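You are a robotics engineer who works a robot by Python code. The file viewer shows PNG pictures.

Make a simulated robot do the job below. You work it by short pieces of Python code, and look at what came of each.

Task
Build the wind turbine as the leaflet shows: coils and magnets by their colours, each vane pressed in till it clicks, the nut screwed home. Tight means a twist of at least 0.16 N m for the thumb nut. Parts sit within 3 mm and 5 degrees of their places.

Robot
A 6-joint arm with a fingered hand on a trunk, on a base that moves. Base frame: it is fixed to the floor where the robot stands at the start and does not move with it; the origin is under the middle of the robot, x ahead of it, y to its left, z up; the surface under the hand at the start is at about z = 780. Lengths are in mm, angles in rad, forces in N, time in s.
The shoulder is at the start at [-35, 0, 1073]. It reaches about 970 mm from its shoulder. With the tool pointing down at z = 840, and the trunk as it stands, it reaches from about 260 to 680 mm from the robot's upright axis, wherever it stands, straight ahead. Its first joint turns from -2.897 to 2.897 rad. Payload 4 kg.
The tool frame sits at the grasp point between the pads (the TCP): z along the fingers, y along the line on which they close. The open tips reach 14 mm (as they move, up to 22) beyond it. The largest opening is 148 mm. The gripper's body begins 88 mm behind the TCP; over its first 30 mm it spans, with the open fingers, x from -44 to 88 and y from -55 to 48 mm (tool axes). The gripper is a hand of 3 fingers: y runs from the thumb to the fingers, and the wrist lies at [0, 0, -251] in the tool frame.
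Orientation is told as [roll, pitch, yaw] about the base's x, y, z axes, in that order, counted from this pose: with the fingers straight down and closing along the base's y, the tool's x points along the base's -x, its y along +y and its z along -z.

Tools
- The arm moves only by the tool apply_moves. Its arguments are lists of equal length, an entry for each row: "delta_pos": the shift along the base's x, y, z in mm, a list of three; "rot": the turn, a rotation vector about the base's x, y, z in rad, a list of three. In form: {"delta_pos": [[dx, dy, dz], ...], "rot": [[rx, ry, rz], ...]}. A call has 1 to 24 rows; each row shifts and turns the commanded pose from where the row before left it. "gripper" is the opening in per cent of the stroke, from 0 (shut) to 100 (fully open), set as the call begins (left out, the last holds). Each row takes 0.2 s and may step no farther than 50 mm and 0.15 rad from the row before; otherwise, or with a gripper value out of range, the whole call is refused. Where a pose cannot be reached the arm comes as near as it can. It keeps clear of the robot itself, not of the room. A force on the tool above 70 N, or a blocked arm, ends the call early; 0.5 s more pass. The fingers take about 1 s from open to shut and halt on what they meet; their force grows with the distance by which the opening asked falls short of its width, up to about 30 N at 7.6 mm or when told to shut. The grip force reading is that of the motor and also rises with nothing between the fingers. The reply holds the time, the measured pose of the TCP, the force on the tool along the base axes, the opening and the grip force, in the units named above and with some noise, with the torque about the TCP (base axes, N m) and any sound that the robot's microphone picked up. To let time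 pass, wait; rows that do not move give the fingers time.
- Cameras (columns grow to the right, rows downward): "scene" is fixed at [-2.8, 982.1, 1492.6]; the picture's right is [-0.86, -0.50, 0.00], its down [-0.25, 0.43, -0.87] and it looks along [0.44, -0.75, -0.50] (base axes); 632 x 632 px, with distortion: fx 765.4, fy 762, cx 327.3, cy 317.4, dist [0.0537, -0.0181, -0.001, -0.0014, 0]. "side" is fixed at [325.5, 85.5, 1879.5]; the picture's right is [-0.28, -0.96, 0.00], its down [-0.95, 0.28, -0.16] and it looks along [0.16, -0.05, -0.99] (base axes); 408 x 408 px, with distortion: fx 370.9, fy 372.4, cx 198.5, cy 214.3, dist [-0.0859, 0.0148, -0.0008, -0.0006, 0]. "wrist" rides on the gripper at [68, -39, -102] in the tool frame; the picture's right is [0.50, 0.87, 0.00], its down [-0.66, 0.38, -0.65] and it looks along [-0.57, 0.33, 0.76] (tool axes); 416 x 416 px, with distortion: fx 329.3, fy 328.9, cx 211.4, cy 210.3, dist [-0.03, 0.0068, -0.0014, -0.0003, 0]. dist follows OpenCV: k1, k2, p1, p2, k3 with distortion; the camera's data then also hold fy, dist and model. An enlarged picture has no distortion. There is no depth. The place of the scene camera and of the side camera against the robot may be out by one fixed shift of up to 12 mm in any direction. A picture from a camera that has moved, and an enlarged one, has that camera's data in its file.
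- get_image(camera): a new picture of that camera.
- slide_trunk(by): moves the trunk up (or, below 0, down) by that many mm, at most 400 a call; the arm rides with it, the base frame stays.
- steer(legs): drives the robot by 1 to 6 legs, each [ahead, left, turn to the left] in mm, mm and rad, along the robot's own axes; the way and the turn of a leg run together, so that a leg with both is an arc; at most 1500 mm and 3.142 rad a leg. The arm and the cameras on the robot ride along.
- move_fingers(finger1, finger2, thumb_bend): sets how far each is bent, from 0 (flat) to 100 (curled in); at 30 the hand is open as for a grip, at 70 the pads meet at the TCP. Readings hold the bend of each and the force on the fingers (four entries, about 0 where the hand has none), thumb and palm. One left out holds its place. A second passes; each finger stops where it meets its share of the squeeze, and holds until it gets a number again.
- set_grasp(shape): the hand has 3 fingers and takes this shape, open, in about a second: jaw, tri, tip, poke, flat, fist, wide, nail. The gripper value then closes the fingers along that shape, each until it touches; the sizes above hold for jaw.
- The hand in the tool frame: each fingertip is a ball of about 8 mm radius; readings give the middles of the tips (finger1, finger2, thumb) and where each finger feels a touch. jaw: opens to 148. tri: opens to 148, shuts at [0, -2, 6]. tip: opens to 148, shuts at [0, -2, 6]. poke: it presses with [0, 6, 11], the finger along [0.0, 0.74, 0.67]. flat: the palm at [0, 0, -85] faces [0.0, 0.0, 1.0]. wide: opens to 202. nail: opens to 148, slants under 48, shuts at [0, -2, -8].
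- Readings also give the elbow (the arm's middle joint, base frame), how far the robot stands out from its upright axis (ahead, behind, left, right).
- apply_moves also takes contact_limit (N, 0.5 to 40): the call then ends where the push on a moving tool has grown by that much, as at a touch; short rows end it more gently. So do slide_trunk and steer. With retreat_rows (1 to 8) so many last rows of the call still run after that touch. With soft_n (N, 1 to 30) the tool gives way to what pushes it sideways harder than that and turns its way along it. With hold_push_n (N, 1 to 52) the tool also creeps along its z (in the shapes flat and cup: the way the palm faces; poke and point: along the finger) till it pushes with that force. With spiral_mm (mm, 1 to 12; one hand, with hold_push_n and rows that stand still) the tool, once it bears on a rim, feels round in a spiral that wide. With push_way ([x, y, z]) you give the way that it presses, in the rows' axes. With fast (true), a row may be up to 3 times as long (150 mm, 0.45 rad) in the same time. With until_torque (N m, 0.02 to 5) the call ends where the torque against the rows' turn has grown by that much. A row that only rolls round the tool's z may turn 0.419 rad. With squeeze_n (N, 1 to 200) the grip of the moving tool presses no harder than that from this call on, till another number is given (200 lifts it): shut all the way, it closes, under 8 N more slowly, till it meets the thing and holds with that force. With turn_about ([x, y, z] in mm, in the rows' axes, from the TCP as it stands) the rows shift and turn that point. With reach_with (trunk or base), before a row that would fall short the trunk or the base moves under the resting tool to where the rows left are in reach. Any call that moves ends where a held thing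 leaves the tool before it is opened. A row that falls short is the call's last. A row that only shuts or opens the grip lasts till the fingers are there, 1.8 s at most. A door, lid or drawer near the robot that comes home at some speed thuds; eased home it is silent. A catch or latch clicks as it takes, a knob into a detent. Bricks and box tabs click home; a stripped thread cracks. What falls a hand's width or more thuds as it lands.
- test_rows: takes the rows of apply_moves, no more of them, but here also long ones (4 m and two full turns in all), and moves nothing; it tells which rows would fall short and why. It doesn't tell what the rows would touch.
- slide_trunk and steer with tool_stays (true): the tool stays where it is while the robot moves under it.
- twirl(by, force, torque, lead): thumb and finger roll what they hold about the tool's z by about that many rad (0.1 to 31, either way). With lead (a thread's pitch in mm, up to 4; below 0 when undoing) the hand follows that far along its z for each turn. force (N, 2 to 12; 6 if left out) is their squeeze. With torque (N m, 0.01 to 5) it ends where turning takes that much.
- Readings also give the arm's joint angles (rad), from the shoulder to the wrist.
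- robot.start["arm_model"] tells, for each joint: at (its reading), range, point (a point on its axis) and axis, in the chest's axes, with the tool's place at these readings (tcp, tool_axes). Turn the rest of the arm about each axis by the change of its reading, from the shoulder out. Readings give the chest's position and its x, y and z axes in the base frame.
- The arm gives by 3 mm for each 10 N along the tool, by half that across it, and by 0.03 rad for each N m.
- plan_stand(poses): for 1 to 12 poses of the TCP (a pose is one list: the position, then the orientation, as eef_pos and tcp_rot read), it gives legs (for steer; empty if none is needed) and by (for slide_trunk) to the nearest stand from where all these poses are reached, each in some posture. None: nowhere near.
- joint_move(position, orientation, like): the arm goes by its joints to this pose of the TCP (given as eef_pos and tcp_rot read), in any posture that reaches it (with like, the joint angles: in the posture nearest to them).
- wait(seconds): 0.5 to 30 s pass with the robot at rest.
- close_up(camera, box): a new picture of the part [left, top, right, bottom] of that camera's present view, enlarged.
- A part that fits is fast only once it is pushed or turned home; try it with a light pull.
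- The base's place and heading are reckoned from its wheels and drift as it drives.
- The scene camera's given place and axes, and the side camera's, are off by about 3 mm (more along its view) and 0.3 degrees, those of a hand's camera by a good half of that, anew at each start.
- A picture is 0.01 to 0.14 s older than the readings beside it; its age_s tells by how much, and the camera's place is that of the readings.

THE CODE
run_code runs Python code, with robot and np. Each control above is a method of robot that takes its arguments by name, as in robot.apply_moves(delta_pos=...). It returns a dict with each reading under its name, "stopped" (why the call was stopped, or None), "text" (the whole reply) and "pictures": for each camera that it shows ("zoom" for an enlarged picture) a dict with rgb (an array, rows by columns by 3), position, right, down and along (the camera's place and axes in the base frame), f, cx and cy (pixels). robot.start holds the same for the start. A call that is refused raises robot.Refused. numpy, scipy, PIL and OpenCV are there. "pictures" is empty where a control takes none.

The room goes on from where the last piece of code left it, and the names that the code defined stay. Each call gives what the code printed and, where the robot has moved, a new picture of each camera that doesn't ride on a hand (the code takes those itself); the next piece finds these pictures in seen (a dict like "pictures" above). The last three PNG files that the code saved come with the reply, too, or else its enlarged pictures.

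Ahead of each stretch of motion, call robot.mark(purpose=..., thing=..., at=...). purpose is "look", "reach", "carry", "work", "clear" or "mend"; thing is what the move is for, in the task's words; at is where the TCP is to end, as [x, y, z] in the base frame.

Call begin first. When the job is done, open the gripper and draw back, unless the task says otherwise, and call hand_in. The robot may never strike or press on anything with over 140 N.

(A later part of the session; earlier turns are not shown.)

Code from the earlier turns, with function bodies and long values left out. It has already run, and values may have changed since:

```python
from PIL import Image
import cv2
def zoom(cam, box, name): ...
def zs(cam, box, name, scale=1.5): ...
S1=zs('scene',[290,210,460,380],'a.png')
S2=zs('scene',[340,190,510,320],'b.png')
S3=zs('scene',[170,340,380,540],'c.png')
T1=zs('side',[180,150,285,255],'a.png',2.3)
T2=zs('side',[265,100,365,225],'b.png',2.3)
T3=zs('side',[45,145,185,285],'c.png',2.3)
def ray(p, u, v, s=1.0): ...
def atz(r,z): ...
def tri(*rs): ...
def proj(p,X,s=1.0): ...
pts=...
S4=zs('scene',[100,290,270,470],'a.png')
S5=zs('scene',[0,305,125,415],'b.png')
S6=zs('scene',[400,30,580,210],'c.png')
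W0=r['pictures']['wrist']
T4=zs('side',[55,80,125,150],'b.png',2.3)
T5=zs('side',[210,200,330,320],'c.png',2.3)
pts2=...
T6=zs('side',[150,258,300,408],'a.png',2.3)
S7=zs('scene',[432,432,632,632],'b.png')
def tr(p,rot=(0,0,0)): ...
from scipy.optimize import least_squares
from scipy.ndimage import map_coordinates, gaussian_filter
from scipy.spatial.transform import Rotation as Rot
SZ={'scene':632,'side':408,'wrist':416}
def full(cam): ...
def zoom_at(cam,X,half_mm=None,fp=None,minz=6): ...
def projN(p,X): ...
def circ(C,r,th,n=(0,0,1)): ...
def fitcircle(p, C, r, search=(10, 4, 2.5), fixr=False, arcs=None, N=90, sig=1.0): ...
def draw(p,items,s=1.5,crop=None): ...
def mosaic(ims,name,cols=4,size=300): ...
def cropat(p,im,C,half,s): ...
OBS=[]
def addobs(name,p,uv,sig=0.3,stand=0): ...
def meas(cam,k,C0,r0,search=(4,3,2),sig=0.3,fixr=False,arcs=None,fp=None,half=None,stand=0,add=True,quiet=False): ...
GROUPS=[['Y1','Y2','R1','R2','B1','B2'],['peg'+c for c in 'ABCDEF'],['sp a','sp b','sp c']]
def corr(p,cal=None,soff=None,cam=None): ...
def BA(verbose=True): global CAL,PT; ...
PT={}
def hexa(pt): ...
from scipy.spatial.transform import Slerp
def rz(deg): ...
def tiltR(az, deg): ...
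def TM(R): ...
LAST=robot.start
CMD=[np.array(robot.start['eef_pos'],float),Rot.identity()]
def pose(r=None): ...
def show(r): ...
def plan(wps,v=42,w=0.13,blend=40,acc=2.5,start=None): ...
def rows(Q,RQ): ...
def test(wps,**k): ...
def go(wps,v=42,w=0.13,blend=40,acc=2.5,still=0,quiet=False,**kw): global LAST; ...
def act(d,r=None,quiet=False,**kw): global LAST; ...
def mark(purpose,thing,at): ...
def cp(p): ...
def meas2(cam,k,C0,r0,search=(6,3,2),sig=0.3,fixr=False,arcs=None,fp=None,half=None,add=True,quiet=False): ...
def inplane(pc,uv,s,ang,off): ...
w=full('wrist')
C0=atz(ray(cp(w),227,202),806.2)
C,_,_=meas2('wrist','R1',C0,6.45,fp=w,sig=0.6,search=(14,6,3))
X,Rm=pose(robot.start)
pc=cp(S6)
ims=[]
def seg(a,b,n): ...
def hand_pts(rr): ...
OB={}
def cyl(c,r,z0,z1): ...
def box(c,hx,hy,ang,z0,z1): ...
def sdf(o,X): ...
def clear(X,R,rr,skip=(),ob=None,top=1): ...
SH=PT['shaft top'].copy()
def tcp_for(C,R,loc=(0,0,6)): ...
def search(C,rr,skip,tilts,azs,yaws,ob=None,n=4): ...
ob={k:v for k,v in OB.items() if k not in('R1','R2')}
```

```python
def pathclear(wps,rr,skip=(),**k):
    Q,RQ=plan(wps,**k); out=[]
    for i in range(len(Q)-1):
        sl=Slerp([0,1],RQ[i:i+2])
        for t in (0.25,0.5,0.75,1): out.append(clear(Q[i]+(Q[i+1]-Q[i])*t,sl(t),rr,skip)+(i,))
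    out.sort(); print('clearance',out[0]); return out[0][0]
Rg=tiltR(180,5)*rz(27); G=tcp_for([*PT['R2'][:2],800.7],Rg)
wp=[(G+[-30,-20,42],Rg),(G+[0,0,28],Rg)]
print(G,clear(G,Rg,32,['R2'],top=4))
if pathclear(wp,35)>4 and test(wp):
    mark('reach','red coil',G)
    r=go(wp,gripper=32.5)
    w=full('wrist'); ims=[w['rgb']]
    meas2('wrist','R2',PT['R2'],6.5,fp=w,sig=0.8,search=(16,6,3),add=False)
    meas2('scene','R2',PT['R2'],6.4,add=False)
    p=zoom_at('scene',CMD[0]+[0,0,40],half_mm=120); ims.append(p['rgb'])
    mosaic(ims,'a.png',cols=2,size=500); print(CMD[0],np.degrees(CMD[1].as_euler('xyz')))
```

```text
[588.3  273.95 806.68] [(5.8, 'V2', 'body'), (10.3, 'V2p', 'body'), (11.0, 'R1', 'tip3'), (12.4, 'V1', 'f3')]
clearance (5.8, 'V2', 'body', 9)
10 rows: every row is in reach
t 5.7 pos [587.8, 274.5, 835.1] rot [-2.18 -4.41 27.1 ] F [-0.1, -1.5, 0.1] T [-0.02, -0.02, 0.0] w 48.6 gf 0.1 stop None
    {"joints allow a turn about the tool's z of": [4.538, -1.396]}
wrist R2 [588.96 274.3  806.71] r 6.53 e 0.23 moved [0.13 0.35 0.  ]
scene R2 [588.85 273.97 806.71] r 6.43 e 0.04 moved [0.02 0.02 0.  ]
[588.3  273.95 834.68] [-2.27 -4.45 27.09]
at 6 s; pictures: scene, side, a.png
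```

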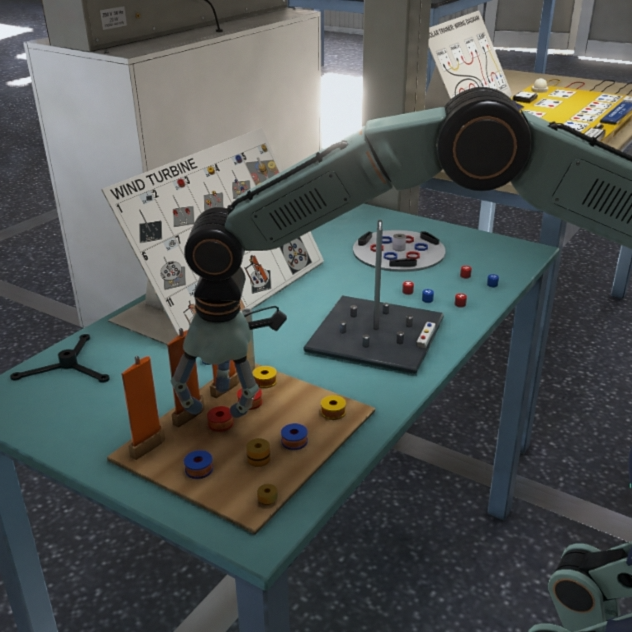

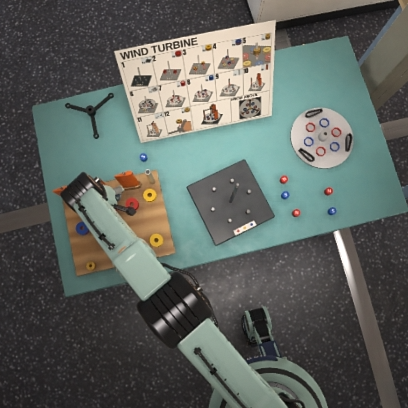

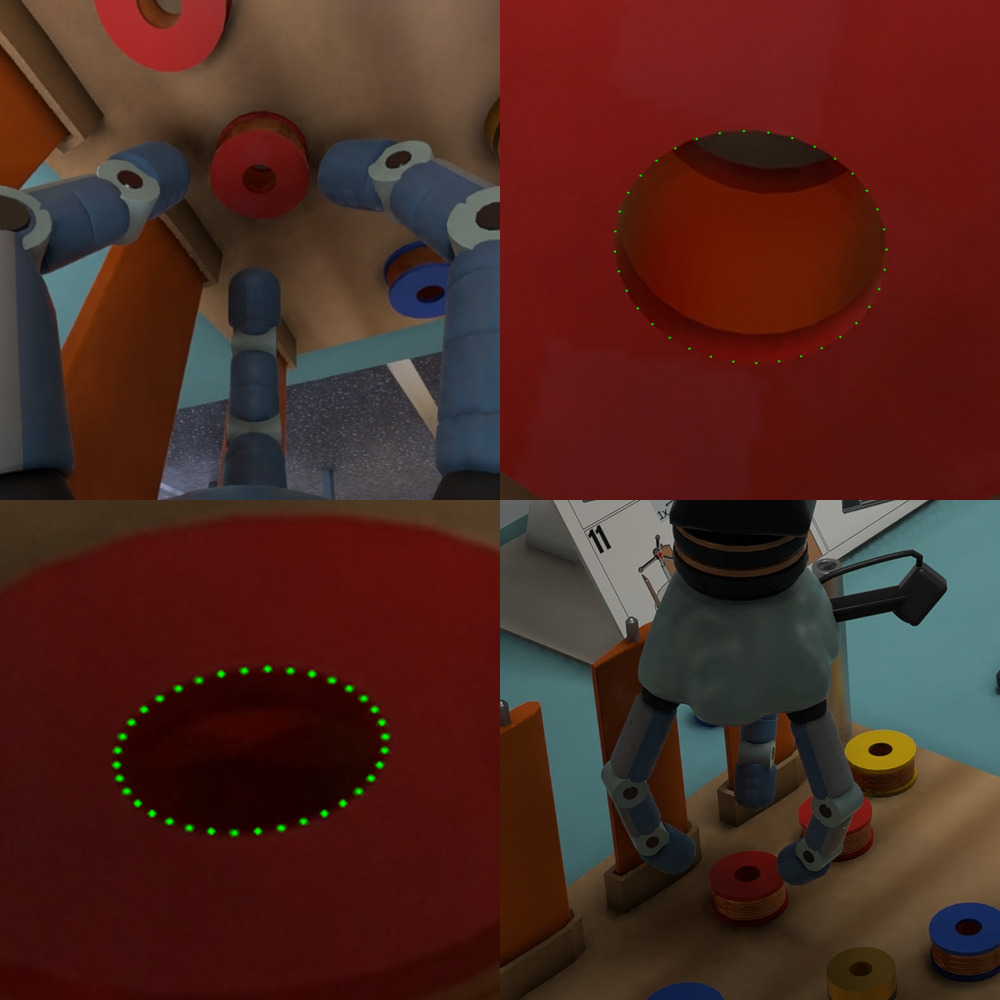

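```python
meas2('wrist','R2',PT['R2'],6.5,fp=w,sig=0.8,search=(16,6,3))
r=go([(G,Rg)],contact_limit=5,acc=1.5)
r=act([[0,0,0]],gripper=0,squeeze_n=12)
print(r['fingertips'],r['finger forces'],r['bend']); print(r['text'])
w=full('wrist'); ims=[w['rgb']]
p=zoom_at('scene',CMD[0]+[0,0,0],half_mm=60); ims.append(p['rgb'])
mosaic(ims,'a.png',cols=2,size=600)
```

```text
wrist R2 [588.96 274.31 806.71] r 6.53 e 0.24 moved [0.13 0.36 0.  ]
t 7.2 pos [587.5, 273.2, 807.4] rot [-2.18 -4.53 27.1 ] F [0.0, 0.1, 0.5] T [-0.02, 0.01, 0.0] w 48.6 gf 0.0 stop None
    {"joints allow a turn about the tool's z of": [4.538, -1.396]}
t 8.3 pos [587.6, 273.2, 807.7] rot [-2.18 -4.53 27.1 ] F [-1.0, 0.6, 0.0] T [-0.02, -0.03, 0.01] w 32.8 gf 8.3 stop None
    {'mean force': [-0.09, 0.0, 0.39], 'touch': [[17.9, 9.4, 6.5], [-14.9, 8.6, 5.5], [1.0, -18.5, 6.2]], "joints allow a turn about the tool's z of": [4.538, -1.396]}
[[21.8, 12.7, 6.2], [-19.9, 11.3, 4.2], [0.2, -24.4, 6.1]] [4.8, 3.8, 0.1, 0.0, 5.4, 0.1] [60.0, 62.0, 62.0]
time_s: 8.3
eef_pos: [587.6, 273.2, 807.7]
tcp_rot: [-0.038, -0.079, 0.473]
wrist_force: [-1.0, 0.6, 0.0]
mean force: [-0.09, 0.0, 0.39]
torque: [-0.02, -0.03, 0.01]
gripper_width: 32.8
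gripper_force: 8.3
shape: jaw
bend: [60.0, 62.0, 62.0]
finger forces: [4.8, 3.8, 0.1, 0.0, 5.4, 0.1]
fingertips: [[21.8, 12.7, 6.2], [-19.9, 11.3, 4.2], [0.2, -24.4, 6.1]]
touch: [[17.9, 9.4, 6.5], [-14.9, 8.6, 5.5], [1.0, -18.5, 6.2]]
joint angles: [-0.429, 0.935, 0.0, 1.056, -0.131, 0.922, -1.545]
elbow: [288.0, 132.6, 1214.1]
joints allow a turn about the tool's z of: [4.538, -1.396]
trunk travel left (down, up): [-225.0, 92.0]
robot x, y, heading: [0.9, 0.5, 0.001]
stands out: [629.0, 302.0, 354.0, 260.0]
chest position: [-64.0, -0.6, 1077.3]
chest axes: [[0.9857, 0.0, -0.1687], [0.0, 1.0, 0.0], [0.1687, 0.0, 0.9857]]
at 8 s; pictures: scene, side, a.png
```

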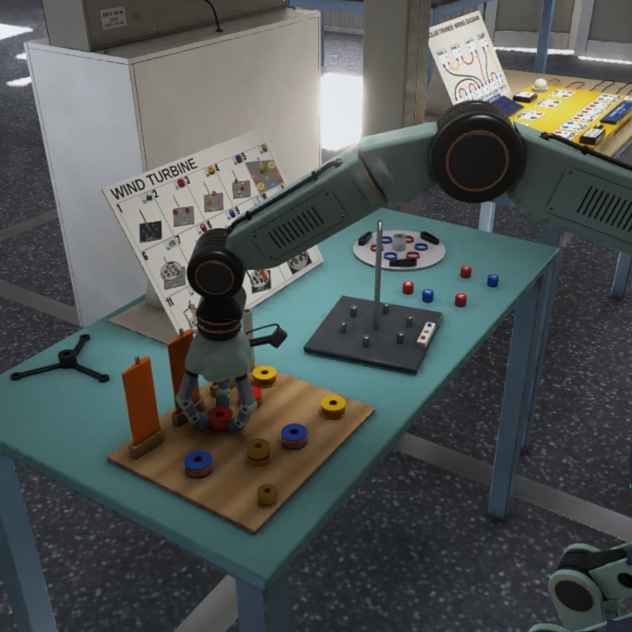

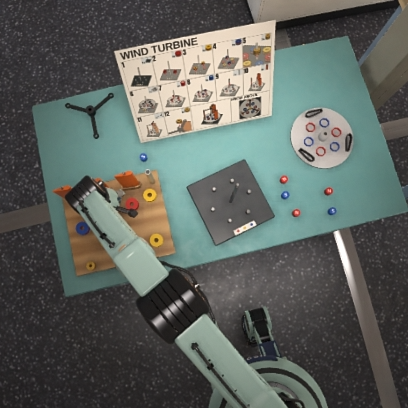

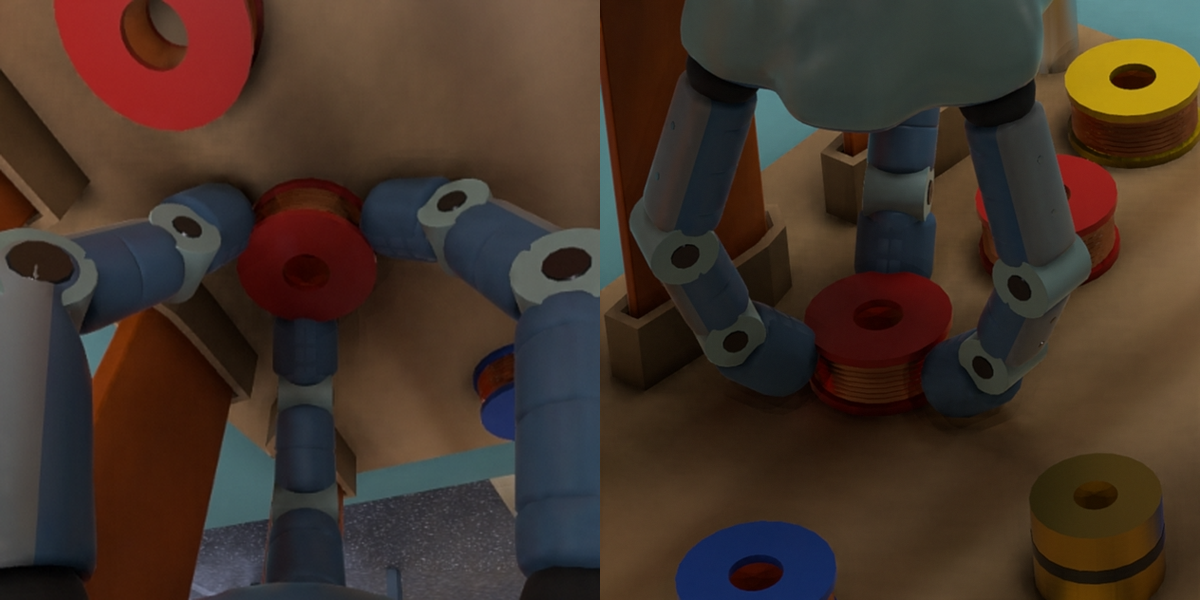

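```python
def fit3d(ps,C,n,circles,search=(12,6,3,2),fixn=False,sig=1.0,N=90,prior=None):
    # ps: corrected undistorted pictures; circles: (offset along n, radius[, arcs in deg from the direction to the camera])
    IM=[gaussian_filter(p['rgb'].astype(float),(sig,sig,0)) for p in ps]
    x=np.r_[C,n[0]/n[2],n[1]/n[2]]; x0=x.copy()
    def pts(x,c,th):
        nn=np.array([x[3],x[4],1.]); nn/=np.linalg.norm(nn); return circ(x[:3]+c[0]*nn,c[1],th,nn)
    for sr0 in search:
        items=[]
        for p,im in zip(ps,IM):
            sc=p['f']/((x[:3]-p['position'])@p['along']); sr=max(2,sr0*sc/8)
            a0=np.arctan2(*(p['position']-x[:3])[[1,0]])
            for c in circles:
                th=np.linspace(0,2*np.pi,N,endpoint=False) if len(c)<3 else a0+np.concatenate([np.radians(np.linspace(a,b,max(5,int(abs(b-a)/4)))) for a,b in c[2]])
                q=projN(p,pts(x,c,th)); t=projN(p,pts(x,c,th+0.01))-q; t/=np.linalg.norm(t,axis=1)[:,None]
                nn=np.stack([t[:,1],-t[:,0]],1); s=np.arange(-sr,sr+.01,0.25); S=q[:,None,:]+s[None,:,None]*nn[:,None,:]
                val=np.stack([map_coordinates(im[...,k],[S[...,1],S[...,0]],order=1,mode='nearest') for k in range(3)],-1)
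                g=gaussian_filter(np.linalg.norm(np.gradient(np.sqrt(val+4),axis=1),axis=2),(0,2))
                j=g.argmax(1); E=S[np.arange(len(th)),j]; H,Wd=im.shape[:2]
                ok=(j>0)&(j<len(s)-1)&(g.max(1)>0.015)&(E[:,0]>1)&(E[:,0]<Wd-2)&(E[:,1]>1)&(E[:,1]<H-2)
                items.append((p,c,th[ok],E[ok],nn[ok],sc))
        def res(x):
            R=[((projN(p,pts(x,c,th))-E)*nn).sum(1)/sc/0.1 for p,c,th,E,nn,sc in items]
            R.append((x[3:]-x0[3:])/(1e-4 if fixn else 0.1)); R.append((x[:3]-x0[:3])/(prior if prior is not None else 5))
            return np.concatenate(R)
        o=least_squares(res,x,loss='cauchy',f_scale=1.0); x=o.x
    nn=np.array([x[3],x[4],1.]); nn/=np.linalg.norm(nn)
    for p in ps:
        s=2; im=np.array(Image.fromarray(p['rgb']).resize((p['rgb'].shape[1]*s,p['rgb'].shape[0]*s),Image.BICUBIC))
        for c in circles:
            for a in (projN(p,pts(x,c,np.linspace(0,2*np.pi,36,endpoint=False)))+.5)*s-.5: cv2.circle(im,(int(round(a[0]*16)),int(round(a[1]*16))),24,(0,255,0),-1,cv2.LINE_AA,4)
        ims.append(cropat(p,im,x[:3],max(c[1] for c in circles)*1.5+4,s))
    return x[:3],nn,np.median(np.abs(o.fun))*0.1
def wtool(w):
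    # tool pose that belongs to a wrist picture
    Mc=np.array([w['right'],w['down'],w['along']]).T; M=Mc@CAMT.T
    return w['position']-M@CAMP,M
a=np.radians(30); b=np.arctan2(0.653,0.7574)
Xs=[];Ms=[]
for rr_,ww in [(robot.start,W0),(LAST,w)]:
    X,Rm=pose(rr_); M=TM(Rm); print(M.T@(ww['position']-X)); Xs.append(M.T@(ww['position']-X)); Ms.append(M.T@np.array([ww['right'],ww['down'],ww['along']]).T); print(Ms[-1].round(4).tolist())
CAMP=np.mean(Xs,0); CAMT=Rot.from_matrix(np.mean(Ms,0)).as_matrix()
X,M=wtool(w); HELD=(M.T@(PT['R2']-X),M.T@np.array([0,0,1.])); print(HELD)
del OB['R2']
Rp=rz(-47.4)*Rg
H=PT['pegF']+[0,0,6+18]-TM(Rp)@HELD[0]
wp=[(G+[-3,0,45],Rg,25),(np.array([520,190,862]),Rg),(H+[0,35,18],Rp,20),(H,Rp)]
if pathclear(wp,25)>4 and test(wp):
    mark('carry','red coil',H-[0,0,28])
    r=go(wp,still=2); print(r['fingertips'],r['finger forces'])
    w=full('wrist'); X,M=wtool(w); ims=[w['rgb']]
    C0=X+M@HELD[0]; pw=cp(zoom_at('wrist',C0,half_mm=26,fp=w)); psn=cp(zoom_at('scene',C0,half_mm=26))
    C,n,e=fit3d([pw,psn],C0,M@HELD[1],[(0,6.47),(0,19)]); print(C,np.degrees(n[:2]),e,'expected',C0,'peg',PT['pegF'])
    ims.append(psn['rgb']); mosaic(ims,'a.png',cols=2,size=550)
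```

```text
[  67.44  -39.24 -103.09]
[[0.4988, -0.656, -0.5665], [0.8667, 0.3767, 0.3269], [-0.001, -0.654, 0.7565]]
[  66.39  -37.86 -101.9 ]
[[0.5003, -0.657, -0.5639], [0.8659, 0.3785, 0.3273], [-0.0017, -0.6521, 0.7582]]
(array([-1.  , -0.56,  0.39]), array([-0.08, -0.04, -1.  ]))
clearance (5.9, 'V2', 'body', 0)
14 rows: every row is in reach
t 11.9 pos [498.7, -16.5, 839.1] rot [ -2.41  -4.7  -20.11] F [0.4, 1.2, -0.7] T [0.02, 0.01, -0.02] w 33.0 gf 11.8 stop None
    {'mean force': [-0.13, -0.26, -0.74], 'touch': [[18.2, 8.7, 5.6], [-13.7, 8.6, 5.2], [1.2, -18.3, 5.4]], "joints allow a turn about the tool's z of": [4.014, -1.745]}
[[21.3, 13.4, 5.0], [-19.1, 12.0, 5.3], [-0.1, -22.8, 6.0]] [10.2, 9.0, 0.0, 0.0, 10.8, 0.0]
[498.57 -14.07 840.32] [-0.37  1.08] 0.07410658630266578 expected [498.18 -15.91 839.62] peg [499.59 -15.63 814.96]
at 12 s; pictures: scene, side, a.png
```

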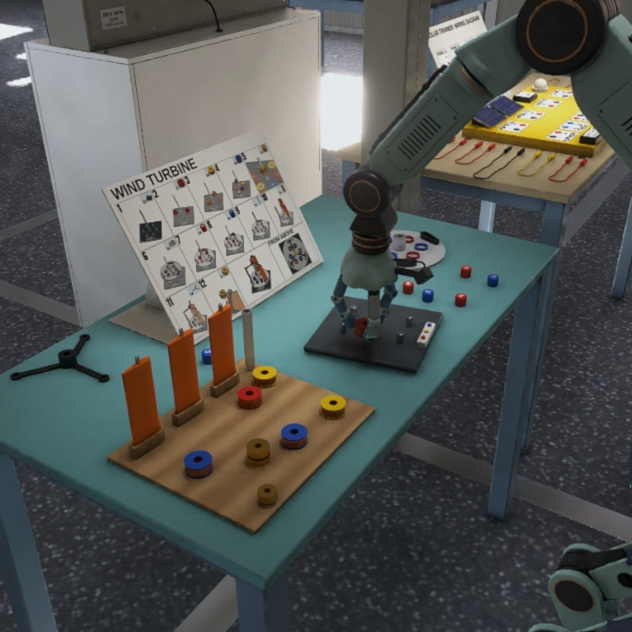

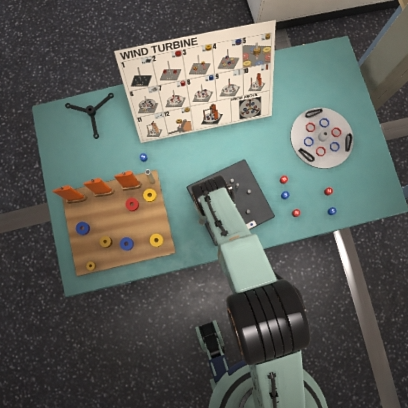

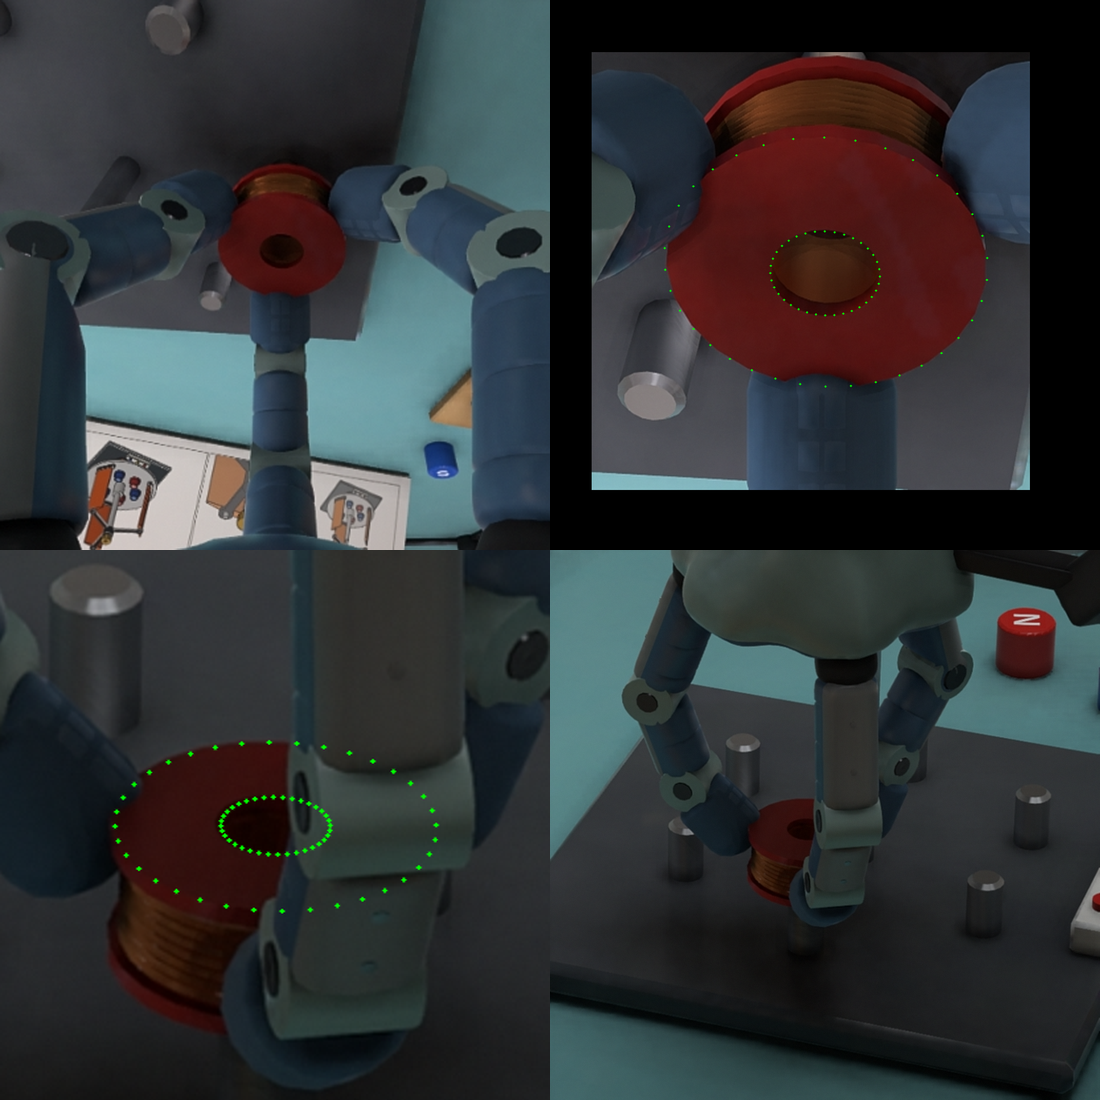

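```python
ims=[]
for k in ['pegE','pegA']:
    p=zoom_at('wrist',PT[k],half_mm=10,fp=cp(w)); q=cp(p)
    Cc,nn,e=fit3d([q],PT[k],np.array([0,0,1.]),[(0,4.5)],search=(6,3,2),fixn=True,prior=np.array([5,5,0.001])); print(k,Cc-PT[k],e)
    addobs(k,p,projN(q,[Cc])[0],0.8,0)
mosaic(ims,'a.png',cols=2,size=400)
BA(['pegF','R1','shaft top'])
```

```text
pegE [-0.13 -0.01 -0.  ] 0.08233197535908734
pegA [-0.77 -0.13 -0.  ] 0.05633340650641312
scene [ 4.13 -4.91  7.74] [-0.15  0.03  0.21]
side [ 7.15 -3.36 -1.89] [-0.03 -0.04 -0.22]
wrist [0.28 0.15 0.62] [-0.12  0.05  0.11]
shift [ 0.65 -8.03  1.4 ] stands {} cost 12.070028548639797 247
R1 [581.2  210.2  806.57] +- [0.33 0.39 1.41]
pegF [499.29 -15.47 814.68] +- [0.36 0.36 1.41]
shaft top [ 509.67  -74.6  1002.3 ] +- [0.39 0.38 1.4 ]
at 12 s; pictures: a.png
```

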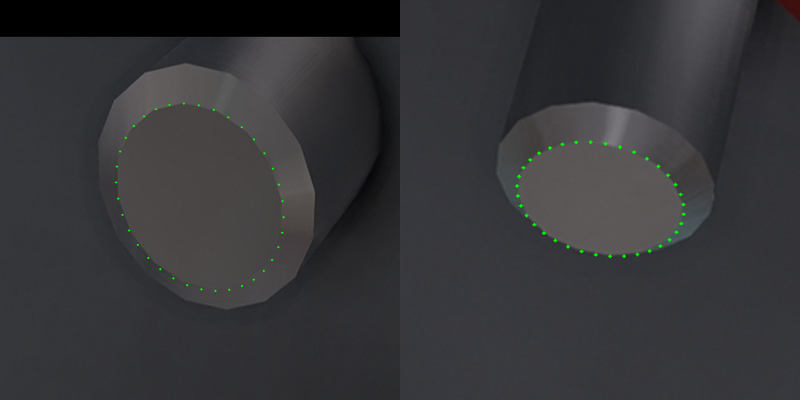

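```python
COIL=[(0,6.47),(0,18.97,[(85,275)]),(-2,18.97,[(-60,60)]),(-18,18.97,[(-60,60)])]
def heldcoil(C0,n0,w=None,scene=True):
    w=w or full('wrist')
    ps=[cp(zoom_at('wrist',C0-[0,0,5],half_mm=30,fp=cp(w)))]
    if scene: ps.append(cp(zoom_at('scene',C0,half_mm=26)))
    return fit3d(ps,C0,n0,COIL,search=(10,5,3,2))
ims=[]
C,n,e=heldcoil(C,n,w); print(C,np.degrees(n[:2]),e)
C1,n1,e=heldcoil(C,n,w,False); print('wrist only',C1,np.degrees(n1[:2]),e)
mosaic(ims,'a.png',cols=3,size=400)
d=(PT['pegF']-(C-14*n))[:2]; print('corr',d)
if np.linalg.norm(d)<3:
    P1=CMD[0]+[*d,-3]; P2=P1.copy(); P2[2]=CMD[0][2]-(C[2]-18-792.7)-1
    r=go([(P1,None,1.5),(P2,None)],contact_limit=4,v=5,acc=1)
    print(r['fingertips'],r['finger forces'],P2)
```

```text
[498.45 -13.72 840.06] [-1.77  0.98] 0.0687309720604563
wrist only [498.75 -13.67 839.61] [-1.66  0.86] 0.06466742349198888
corr [ 0.41 -1.51]
t 14.1 pos [498.5, -17.4, 812.5] rot [ -2.41  -4.64 -20.11] F [-0.6, -0.2, 1.1] T [-0.01, 0.05, -0.03] w 32.5 gf 11.9 stop stopped in row 8: the force on the tool changed by as much as was asked; the commanded pose now lies on the row's line, as far along as the tool got
    {'touch': [[18.2, 8.4, 6.3], [-15.1, 9.3, 5.3], [0.9, -18.7, 5.9]], "joints allow a turn about the tool's z of": [4.014, -1.92], 'stopped in row 8': "the force on the tool changed by as much as was asked; the commanded pose now lies on the row's line, as far along as the tool got"}
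[[21.3, 13.4, 5.0], [-19.1, 12.0, 5.3], [-0.1, -22.8, 6.0]] [11.9, 8.7, 0.0, 0.0, 12.3, 0.1] [499.24 -16.24 808.89]
at 14 s; pictures: scene, side, a.png
```

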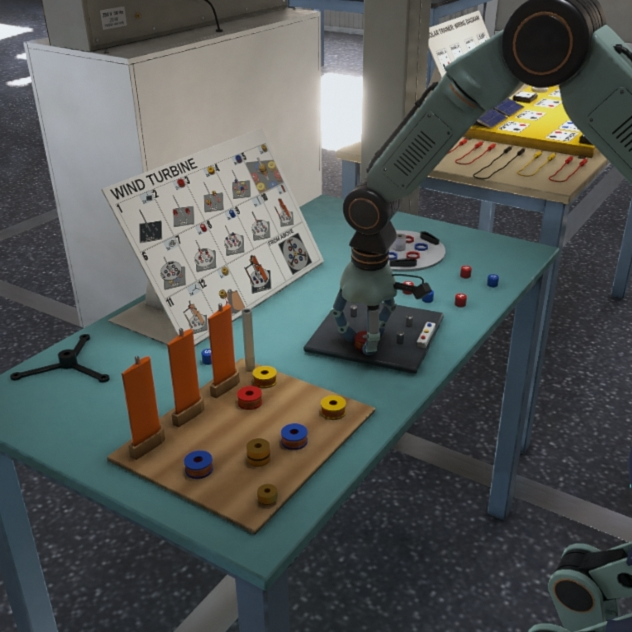

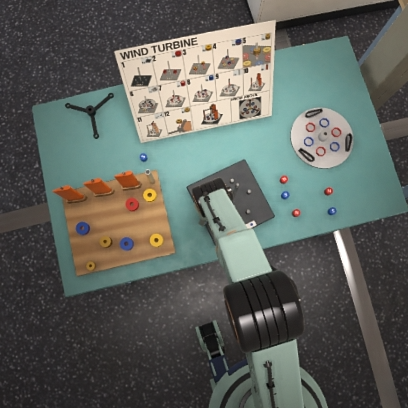

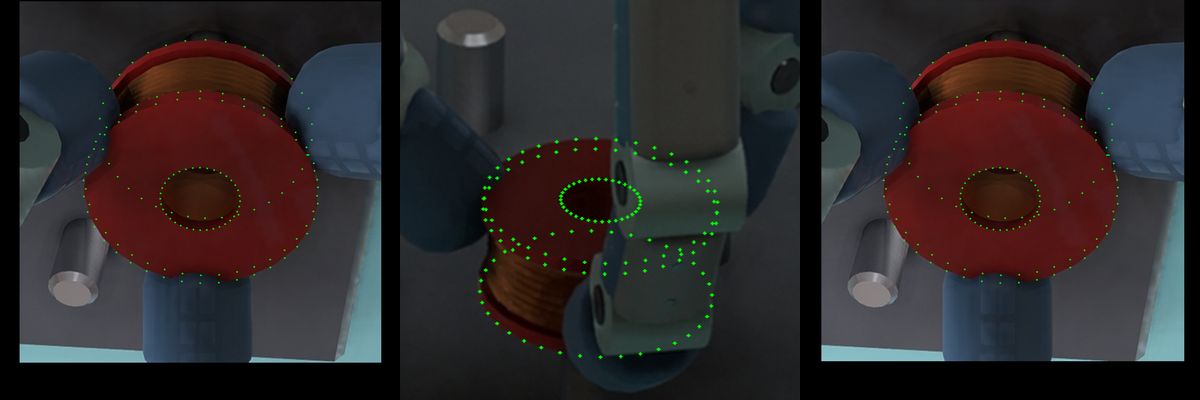

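```python
ims=[]; w=full('wrist'); X,M=wtool(w); print(X)
C2,n2,e=heldcoil(C+[0.4,-1.5,-27.3],n,w); print(C2,np.degrees(n2[:2]),e)
# plate height from peg foot
for k in ['pegE','pegD']:
    p=cp(zoom_at('scene',PT[k]-[0,0,10],half_mm=20))
    print(fit3d([p],PT[k]-[0,0,20],np.array([0,0,1.]),[(0,5.9,[(-75,75)])],search=(24,10,5),fixn=True,prior=np.array([.01,.01,5])))
mosaic(ims,'a.png',cols=4,size=330)
```

```text
[498.24 -15.77 811.76]
[498.77 -14.93 812.85] [-1.88  0.32] 0.07262787769103606
(array([453.28, -53.99, 794.51]), array([0., 0., 1.]), np.float64(0.030855068469081155))
(array([ 463.72, -113.11,  794.58]), array([-0., -0.,  1.]), np.float64(0.037160527070058263))
at 14 s; pictures: a.png
```

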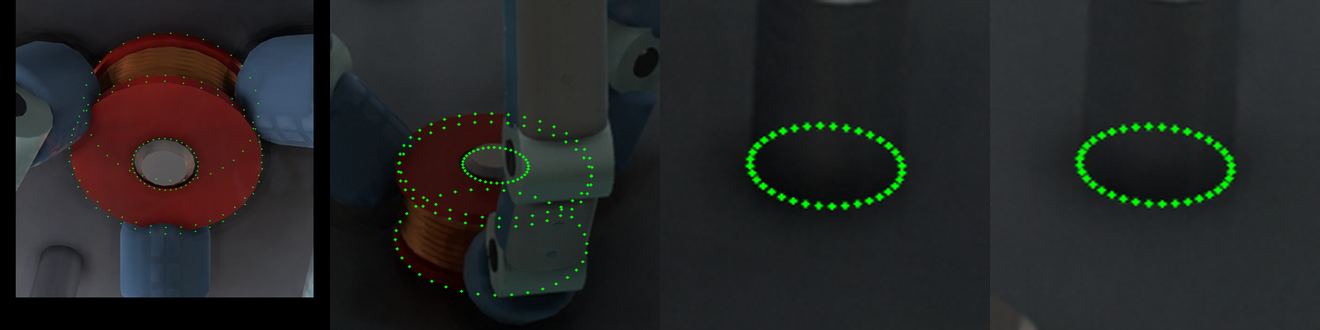

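```python
ZP=794.6
OB['cF']=cyl(PT['pegF'],19,790,815)
for k in 'ABCDE': OB['c'+k]=cyl(PT['peg'+k],6,790,815)
OB['R1']=cyl(PT['R1'],19,788,807)
def coil_reach(k,Rg,via,op=32.5,zc=800.7,hov=26,release=True):
    global G,w,ims,LAST
    G=tcp_for([*PT[k][:2],zc],Rg); rr=op*1.48/2+8
    print(G,clear(G,Rg,rr,[k],top=3))
    wp=via+[(G+[0,0,hov],Rg)]
    if not(pathclear(wp,rr)>2.5 and test(wp)): return False
    if release:
        mark('clear',THING,via[0][0]); act([[0,0,0]],gripper=op,quiet=True)
    mark('reach',NAME[k[0]],G); go(wp,gripper=op)
    w=full('wrist'); ims=[w['rgb']]
    C,n,e=fit3d([cp(zoom_at('wrist',PT[k]-[0,0,5],half_mm=30,fp=cp(w)))],PT[k],np.array([0,0,1.]),COIL,search=(10,5,3,2),fixn=True,prior=np.array([5,5,.01]))
    print('seen',C-PT[k],e,'tool err',wtool(w)[0]-CMD[0])
    ims.append(zoom_at('scene',CMD[0]+[0,0,40],half_mm=120)['rgb']); mosaic(ims,'a.png',cols=3,size=400)
    return C,e
NAME={'R':'red coil','Y':'yellow coil','B':'blue coil'}; THING='red coil'
for az in (170,180,190):
  for y in (38,42,46):
    Rg=tiltR(az,5)*rz(y); print(az,y,clear(tcp_for([*PT['R1'][:2],800.7],Rg),Rg,31.5,['R1'],top=2),clear(tcp_for([*PT['pegC'][:2],806.7],Rg),Rg,31.5,['cC']))
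Rg=tiltR(180,5)*rz(42)
out=coil_reach('R1',Rg,[(CMD[0]+[0,2,38],None,20),(np.array([505,60,862]),None),(np.array([560,205,858]),Rg,20)],op=31.5)
```

```text
170 38 [(4.4, 'Y1', 'tip3'), (8.1, 'V1', 'f3')] (6.3, 'shaft', 'body')
170 42 [(5.1, 'V1', 'f3'), (6.4, 'Y1', 'tip3')] (5.4, 'shaft', 'body')
170 46 [(2.3, 'V1', 'f3'), (8.6, 'Y1', 'tip3')] (3.8, 'shaft', 'f2')
180 38 [(4.2, 'Y1', 'tip3'), (8.1, 'V1', 'f3')] (8.3, 'shaft', 'body')
180 42 [(5.1, 'V1', 'f3'), (6.2, 'Y1', 'tip3')] (7.5, 'shaft', 'body')
180 46 [(2.3, 'V1', 'f3'), (8.4, 'Y1', 'tip3')] (4.1, 'shaft', 'f2')
190 38 [(3.8, 'Y1', 'tip3'), (8.1, 'V1', 'f3')] (10.4, 'shaft', 'body')
190 42 [(4.9, 'V1', 'f3'), (5.9, 'Y1', 'tip3')] (8.1, 'shaft', 'f2')
190 46 [(2.2, 'V1', 'f3'), (8.2, 'Y1', 'tip3')] (4.5, 'shaft', 'f2')
[580.68 210.2  806.68] [(5.1, 'V1', 'f3'), (6.3, 'Y1', 'tip3'), (13.9, 'V1h', 'tip3')]
clearance (2.3, 'cF', 'tip1', 0)
at 14 s; pictures: none, as the robot has not moved
```

```python
def coil_reach(k,Rg,via,op=32.5,zc=800.7,hov=26,release=True,last=None):
    global G,w,ims,LAST
    G=tcp_for([*PT[k][:2],zc],Rg); rr=op*1.48/2+8
    print(G,clear(G,Rg,rr,[k],top=3))
    wp=via+[(G+[0,0,hov],Rg)]
    if not(pathclear(wp,rr,skip=[last])>3 and pathclear(wp,rr)>0.5 and test(wp)): return False
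    if release:
        mark('clear',THING,via[0][0]); act([[0,0,0]],gripper=op,quiet=True)
    mark('reach',NAME[k[0]],G); go(wp,gripper=op)
    w=full('wrist'); ims=[w['rgb']]
    C,n,e=fit3d([cp(zoom_at('wrist',PT[k]-[0,0,5],half_mm=30,fp=cp(w)))],PT[k],np.array([0,0,1.]),COIL,search=(10,5,3,2),fixn=True,prior=np.array([5,5,.01]))
    print('seen',C-PT[k],e,'tool err',wtool(w)[0]-CMD[0])
    ims.append(zoom_at('scene',CMD[0]+[0,0,40],half_mm=120)['rgb']); mosaic(ims,'a.png',cols=3,size=400)
    return C,e
Rg=tiltR(183,5)*rz(41.5)
out=coil_reach('R1',Rg,[(CMD[0]+[0,0,40],None,15),(np.array([505,60,862]),None),(np.array([560,205,858]),Rg,20)],op=32,last='cF')
```

```text
[580.68 210.17 806.68] [(5.4, 'V1', 'f3'), (5.8, 'Y1', 'tip3'), (13.8, 'V1h', 'tip3')]
clearance (5.4, 'V1', 'f3', 14)
clearance (2.6, 'cF', 'tip1', 0)
15 rows: every row is in reach
t 18.6 pos [581.3, 211.5, 831.6] rot [-3.09 -3.55 41.2 ] F [-0.2, -0.2, 0.6] T [0.0, -0.03, 0.03] w 47.7 gf 0.1 stop None
    {"joints allow a turn about the tool's z of": [4.887, -1.047]}
seen [-1.23  0.58 -0.  ] 0.06990414721046596 tool err [ 0.17  0.78 -0.73]
at 19 s; pictures: scene, side, a.png
```

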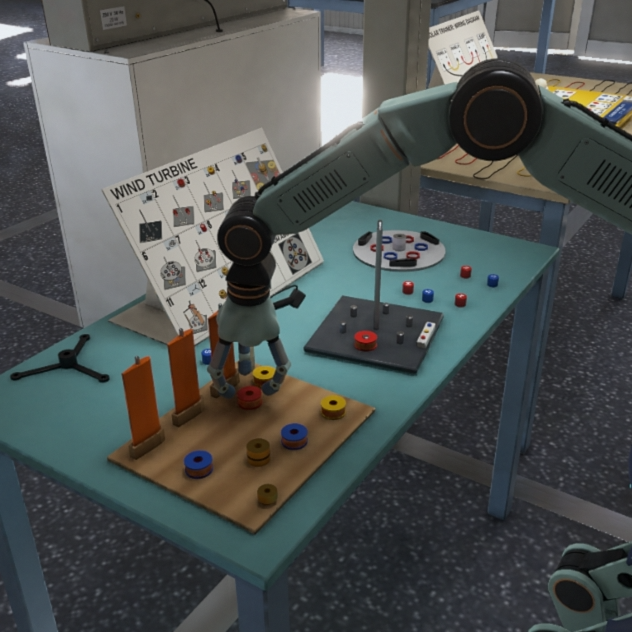

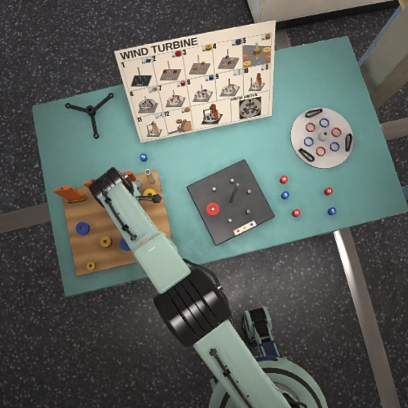

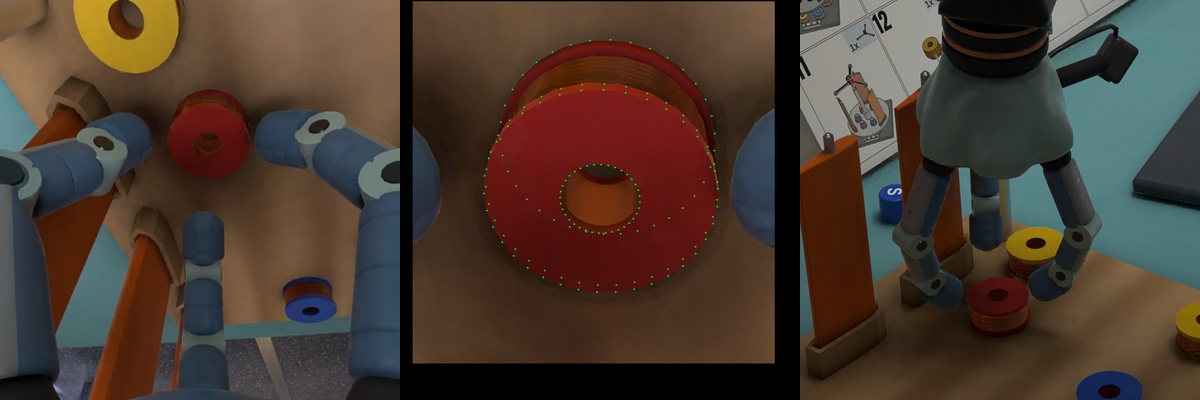

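```python
PEG=[(0,4.5),(-1.6,5.9,[(-100,100)])]
def gridscore(p,C,circles,offs,n=(0,0,1),sig=1.0):
    im=np.sqrt(gaussian_filter(p['rgb'].astype(float),(sig,sig,0))+4); gy,gx=np.gradient(im,axis=(0,1))
    a0=np.arctan2(*(p['position']-C)[[1,0]]); Xs=[];Ns=[]; n=np.array(n,float)
    for c in circles:
        th=np.linspace(0,2*np.pi,60,endpoint=False) if len(c)<3 else a0+np.concatenate([np.radians(np.linspace(a,b,max(5,int(abs(b-a)/6)))) for a,b in c[2]])
        X=circ(C+c[0]*n,c[1],th,n); t=projN(p,circ(C+c[0]*n,c[1],th+.01,n))-projN(p,X); t/=np.linalg.norm(t,axis=1)[:,None]
        Xs.append(X); Ns.append(np.c_[t[:,1],-t[:,0]])
    X=np.vstack(Xs); Nn=np.vstack(Ns); q=projN(p,X[None]+offs[:,None,:])
    g=0
    for k in range(3):
        g=g+(map_coordinates(gx[...,k],[q[...,1],q[...,0]],order=1)*Nn[:,0]+map_coordinates(gy[...,k],[q[...,1],q[...,0]],order=1)*Nn[:,1])**2
    return np.minimum(np.sqrt(g),0.25).mean(1)
def grid(h=3,st=0.2):
    a=np.arange(-h,h+1e-6,st); return np.array([[x,y,0] for x in a for y in a])
def visible(p,C,rr=25,held=None,margin=6):
    X,R=CMD; S,T=hand_pts(rr); W=X+S[:,:3]@TM(R).T; rad=S[:,3]+np.where(S[:,3]==0,6,0)
    k=T!='cam'; W=W[k]; rad=rad[k]
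    if held is not None: W=np.vstack([W,held[0]]); rad=np.r_[rad,held[1]]
    o=p['position']; d=C-o; L=np.linalg.norm(d); d/=L; t=(W-o)@d
    dist=np.linalg.norm(W-o-np.outer(t,d),axis=1)-rad-margin*t/L
    u=proj(p,C); n=SZ[p['cam']]
    return (dist[(t>5)&(t<L)]>0).all() and (C-o)@p['along']>0 and (u>12).all() and (u<n-12).all()
def register(w,lms,rr=25,held=None):
    # shift of the wrist view against fixed landmarks
    offs=grid(); tot=0; used=[]
    for k,(C,model) in lms.items():
        if not visible(cp(w),C,rr,held): continue
        q=cp(zoom_at('wrist',C,half_mm=max(c[1] for c in model)+5,fp=cp(w))); s=gridscore(q,C,model,offs); used.append((k,q,C,model,s)); tot=tot+s
    if not used: print('no landmark'); return np.zeros(3)
    o0=offs[np.argmax(tot)]; ds=[]
    for k,q,C,model,s in used:
        Cc,nn,e=fit3d([q],C+o0,np.array([0,0,1.]),model,search=(4,2),fixn=True,prior=np.array([3,3,.001])); print('   lm',k,(Cc-C)[:2],round(e,2),round(s.max(),3))
        if e<0.15: ds.append(Cc-C)
    return -np.median(ds,0) if ds else -o0
def shifted(q,d): q=dict(q); q['position']=q['position']+d; return q
def pegs(): return {k:(PT['peg'+k],PEG) for k in 'ABCDEF'}
def coil_measure(C0,n0,scene=True):
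    global w,ims
    w=full('wrist'); ims=[w['rgb']]
    d=register(w,pegs(),25,(C0-[0,0,9],22)); print('wrist view shift',d)
    ps=[shifted(cp(zoom_at('wrist',C0-[0,0,5],half_mm=30,fp=cp(w))),d)]
    offs=grid(4,0.25); C0=C0+offs[np.argmax(gridscore(ps[0],C0,COIL,offs,n0))]
    C,n,e=fit3d(ps,C0,n0,COIL,search=(8,5,3,2)); print('wrist only',C,np.degrees(n[:2]),round(e,2))
    if scene:
        ims.pop(); ps.append(cp(zoom_at('scene',C0,half_mm=26)))
        C,n,e=fit3d(ps,C,n,COIL,search=(5,3,2)); print('both',C,np.degrees(n[:2]),round(e,2))
    mosaic(ims,'a.png',cols=4,size=300)
    return C,n
def coil_carry(k,pg,Rp,via,dG=(0,0,0)):
    global THING,C,n,G
    THING=NAME[k[0]]; Rg=CMD[1]; G=G+dG
    loc=TM(Rg).T@(np.array([*(G+TM(Rg)@[0,0,6])[:2],806.6])-G)
    H=PT['peg'+pg]+[0,0,6+18]-TM(Rp)@loc
    save=CMD[:]; CMD[:]=[G,Rg]; wp=via(G,H)+[(H,Rp)]
    ok=pathclear(wp,26,skip=[k])>3 and test(wp); CMD[:]=save
    print('at the peg',clear(H-[0,0,26],Rp,32,['c'+pg,k],top=2))
    if not ok: return
    r=go([(G,Rg)],contact_limit=5,acc=1.5)
    if r['stopped']: return
    r=act([[0,0,0]],gripper=0,squeeze_n=12,quiet=True); print('grip',r['gripper_width'],r['fingertips'],r['finger forces'])
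    if not 28<r['gripper_width']<38: return
    del OB[k]; mark('carry',THING,H-[0,0,26])
    r=go(wp,still=1); print(r['fingertips'],r['finger forces'])
    C,n=coil_measure(PT['peg'+pg]+[0,0,24],np.array([0,0,1.])); print('corr',(PT['peg'+pg]-(C-14*n))[:2])
coil_carry('R1','C',Rg,lambda G,H:[(G+[-3,0,45],None,20),(np.array([470,110,858]),None,60),(np.array([410,-30,858]),None,60),(np.array([440,-150,858]),None,50),(H+[0,-8,16],None,14)],dG=(-0.4,0,0))
```

```text
clearance (0.6, 'shaft', 'f2', 13)
at the peg [(8.2, 'shaft', 'f2'), (15.9, 'cD', 'tip1')]
at 19 s; pictures: none, as the robot has not moved
```

```python
coil_carry('R1','C',Rg,lambda G,H:[(G+[-3,0,45],None,20),(np.array([470,110,858]),None,60),(np.array([408,-40,858]),None,60),(np.array([445,-160,858]),None,40),(H+[-4,-22,16],None,16)])
```

```text
clearance (6.7, 'V1', 'f3', 0)
16 rows: every row is in reach
at the peg [(8.2, 'shaft', 'f2'), (15.9, 'cD', 'tip1')]
t 19.9 pos [580.8, 212.1, 805.1] rot [-3.09 -3.55 41.2 ] F [0.3, 0.3, -0.5] T [-0.02, 0.01, 0.02] w 47.7 gf 0.0 stop None
    {"joints allow a turn about the tool's z of": [4.887, -1.047]}
grip 32.4 [[23.0, 12.8, 5.3], [-19.1, 11.2, 5.8], [0.4, -23.6, 6.4]] [7.3, 7.0, 0.1, 0.0, 7.9, 0.1]
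t 24.7 pos [519.8, -132.6, 835.2] rot [-3.09 -3.44 41.14] F [-0.3, 0.7, 0.0] T [-0.01, -0.01, -0.01] w 32.3 gf 12.1 stop None
    {'touch': [[18.6, 10.7, 6.0], [-13.6, 10.3, 5.5], [-0.1, -17.8, 5.3]], "joints allow a turn about the tool's z of": [5.585, -0.349]}
[[23.0, 12.8, 6.0], [-19.1, 11.2, 5.8], [-0.2, -23.8, 5.9]] [12.0, 10.6, 0.0, 0.0, 9.9, 0.0]
   lm B [-1.15  0.73] 0.03 0.226
wrist view shift [ 1.15 -0.73  0.  ]
wrist only [ 519.46 -132.95  838.32] [-0.93 -0.85] 0.07
both [ 519.5  -132.97  838.34] [-0.82 -1.33] 0.07
corr [ 0.33 -1.1 ]
at 25 s; pictures: scene, side, a.png
```

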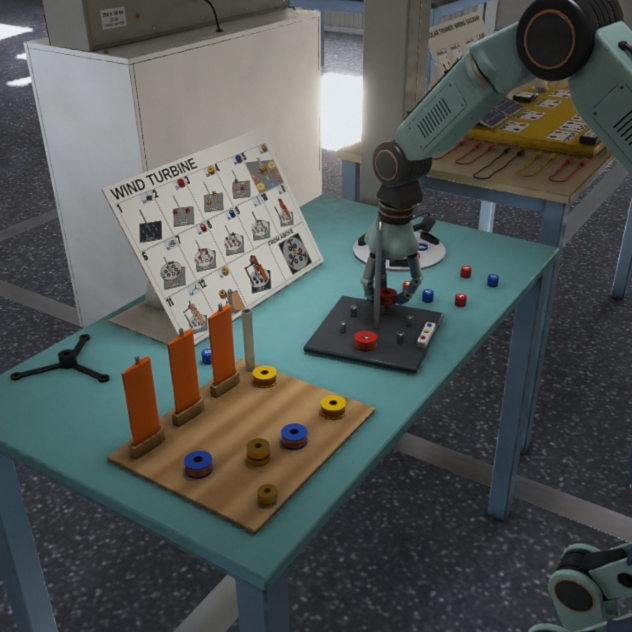

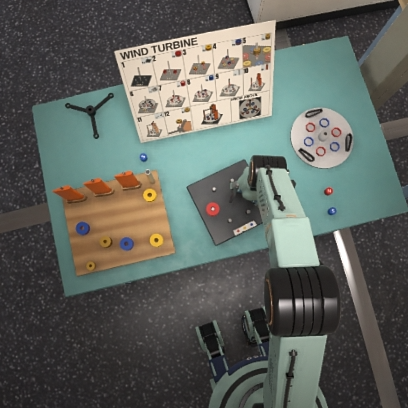

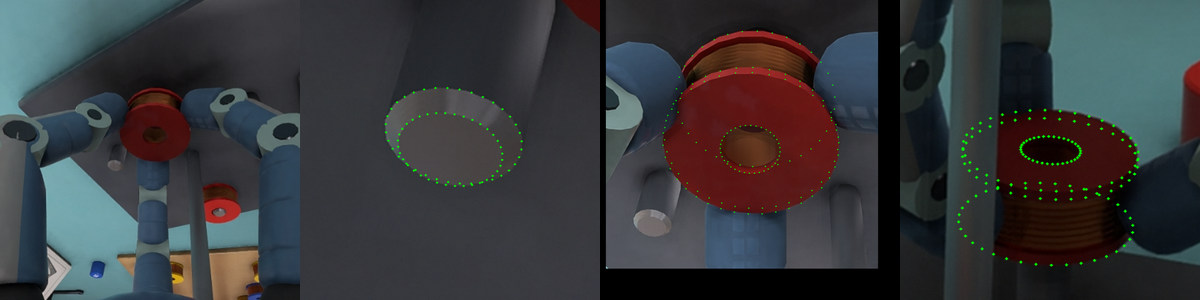

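```python
def go(wps,v=42,w=0.13,blend=40,acc=2.5,still=0,quiet=False,**kw):
    global LAST
    Q,RQ=plan(wps,v,w,blend,acc); d,r=rows(Q,RQ); d+=[[0,0,0]]*still; r+=[[0,0,0]]*still
    for i in range(0,len(d),24):
        LAST=robot.apply_moves(delta_pos=d[i:i+24],rot=r[i:i+24],**kw)
        if LAST['stopped']: break
    X,Rm=pose()
    if LAST['stopped']:
        t=np.linspace(0,len(Q)-1,400); QQ=np.stack([np.interp(t,np.arange(len(Q)),Q[:,k]) for k in range(3)],1)
        j=np.linalg.norm(QQ-X,axis=1).argmin(); CMD[:]=[QQ[j],Slerp(np.arange(len(Q)),RQ)(t[j])]
        if np.linalg.norm(QQ[j]-X)>4 or 'soft_n' in kw: CMD[:]=[X,Rm]
    elif 'soft_n' in kw or 'hold_push_n' in kw: CMD[:]=[X,Rm]
    else: CMD[:]=[Q[-1],RQ[-1]]
    if not quiet: show(LAST)
    return LAST
def show(r):
    X,Rm=pose(r)
    print('t',r['time_s'],'pos',r['eef_pos'],'err',(X-CMD[0]).round(1),np.degrees((Rm*CMD[1].inv()).as_rotvec()).round(1),'F',r.get('mean force',r['wrist_force']),'T',r['torque'],'w',r['gripper_width'],'gf',r['gripper_force'],'stop',(r['stopped'] or '')[:70])
    ex={k:v for k,v in r.items() if k not in robot.start and k not in('pictures','touch','mean force') and not k.startswith(('joints allow','stopped'))}
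    if ex: print('   ',ex)
def sync(k=0.6):
    X,Rm=pose(); CMD[0]=CMD[0]+k*(X-CMD[0]); CMD[1]=Rot.from_rotvec(k*(Rm*CMD[1].inv()).as_rotvec())*CMD[1]
def coil_down(pg):
    global C,n,ims
    d=(PT['peg'+pg]-(C-14*n))[:2]
    if np.linalg.norm(d)>3.5: print('too far'); return
    drop=C[2]-18-ZP; P1=CMD[0]+[*d,-3]; P2=CMD[0]+[*d,-drop-1.0]
    r=go([(P1,None,1.5),(P2,None)],contact_limit=4,v=5,acc=1); print(r['finger forces'])
    C0=np.array([*PT['peg'+pg][:2],ZP+18+max(0,CMD[0][2]-P2[2]-1)])
    C,n=coil_measure(C0,n); print('seat',C-[*PT['peg'+pg][:2],ZP+18])
    OB['c'+pg]=cyl(PT['peg'+pg],19,790,815)
p=zoom_at('wrist',PT['pegB'],half_mm=11,fp=cp(w)); addobs('pegB',p,projN(cp(p),[PT['pegB']+[-1.15,0.73,0]])[0],0.8,0)
sync(0.8)
coil_down('C')
```

```text
t 26.5 pos [521.3, -133.8, 810.7] err [1.2 0.1 1.5] [ 0.1  0.  -0. ] F [-0.4, 0.2, -0.7] T [-0.02, 0.0, 0.03] w 32.4 gf 11.9 stop 
[12.1, 10.5, 0.0, 0.0, 9.9, 0.0]
   lm C [0.2  0.84] 0.03 0.23
wrist view shift [-0.2  -0.84 -0.  ]
wrist only [ 520.26 -134.33  813.01] [-1.07 -0.95] 0.04
both [ 520.33 -134.26  812.88] [-0.92 -1.31] 0.08
seat [ 0.3  -0.52  0.28]
at 26 s; pictures: scene, side, a.png
```

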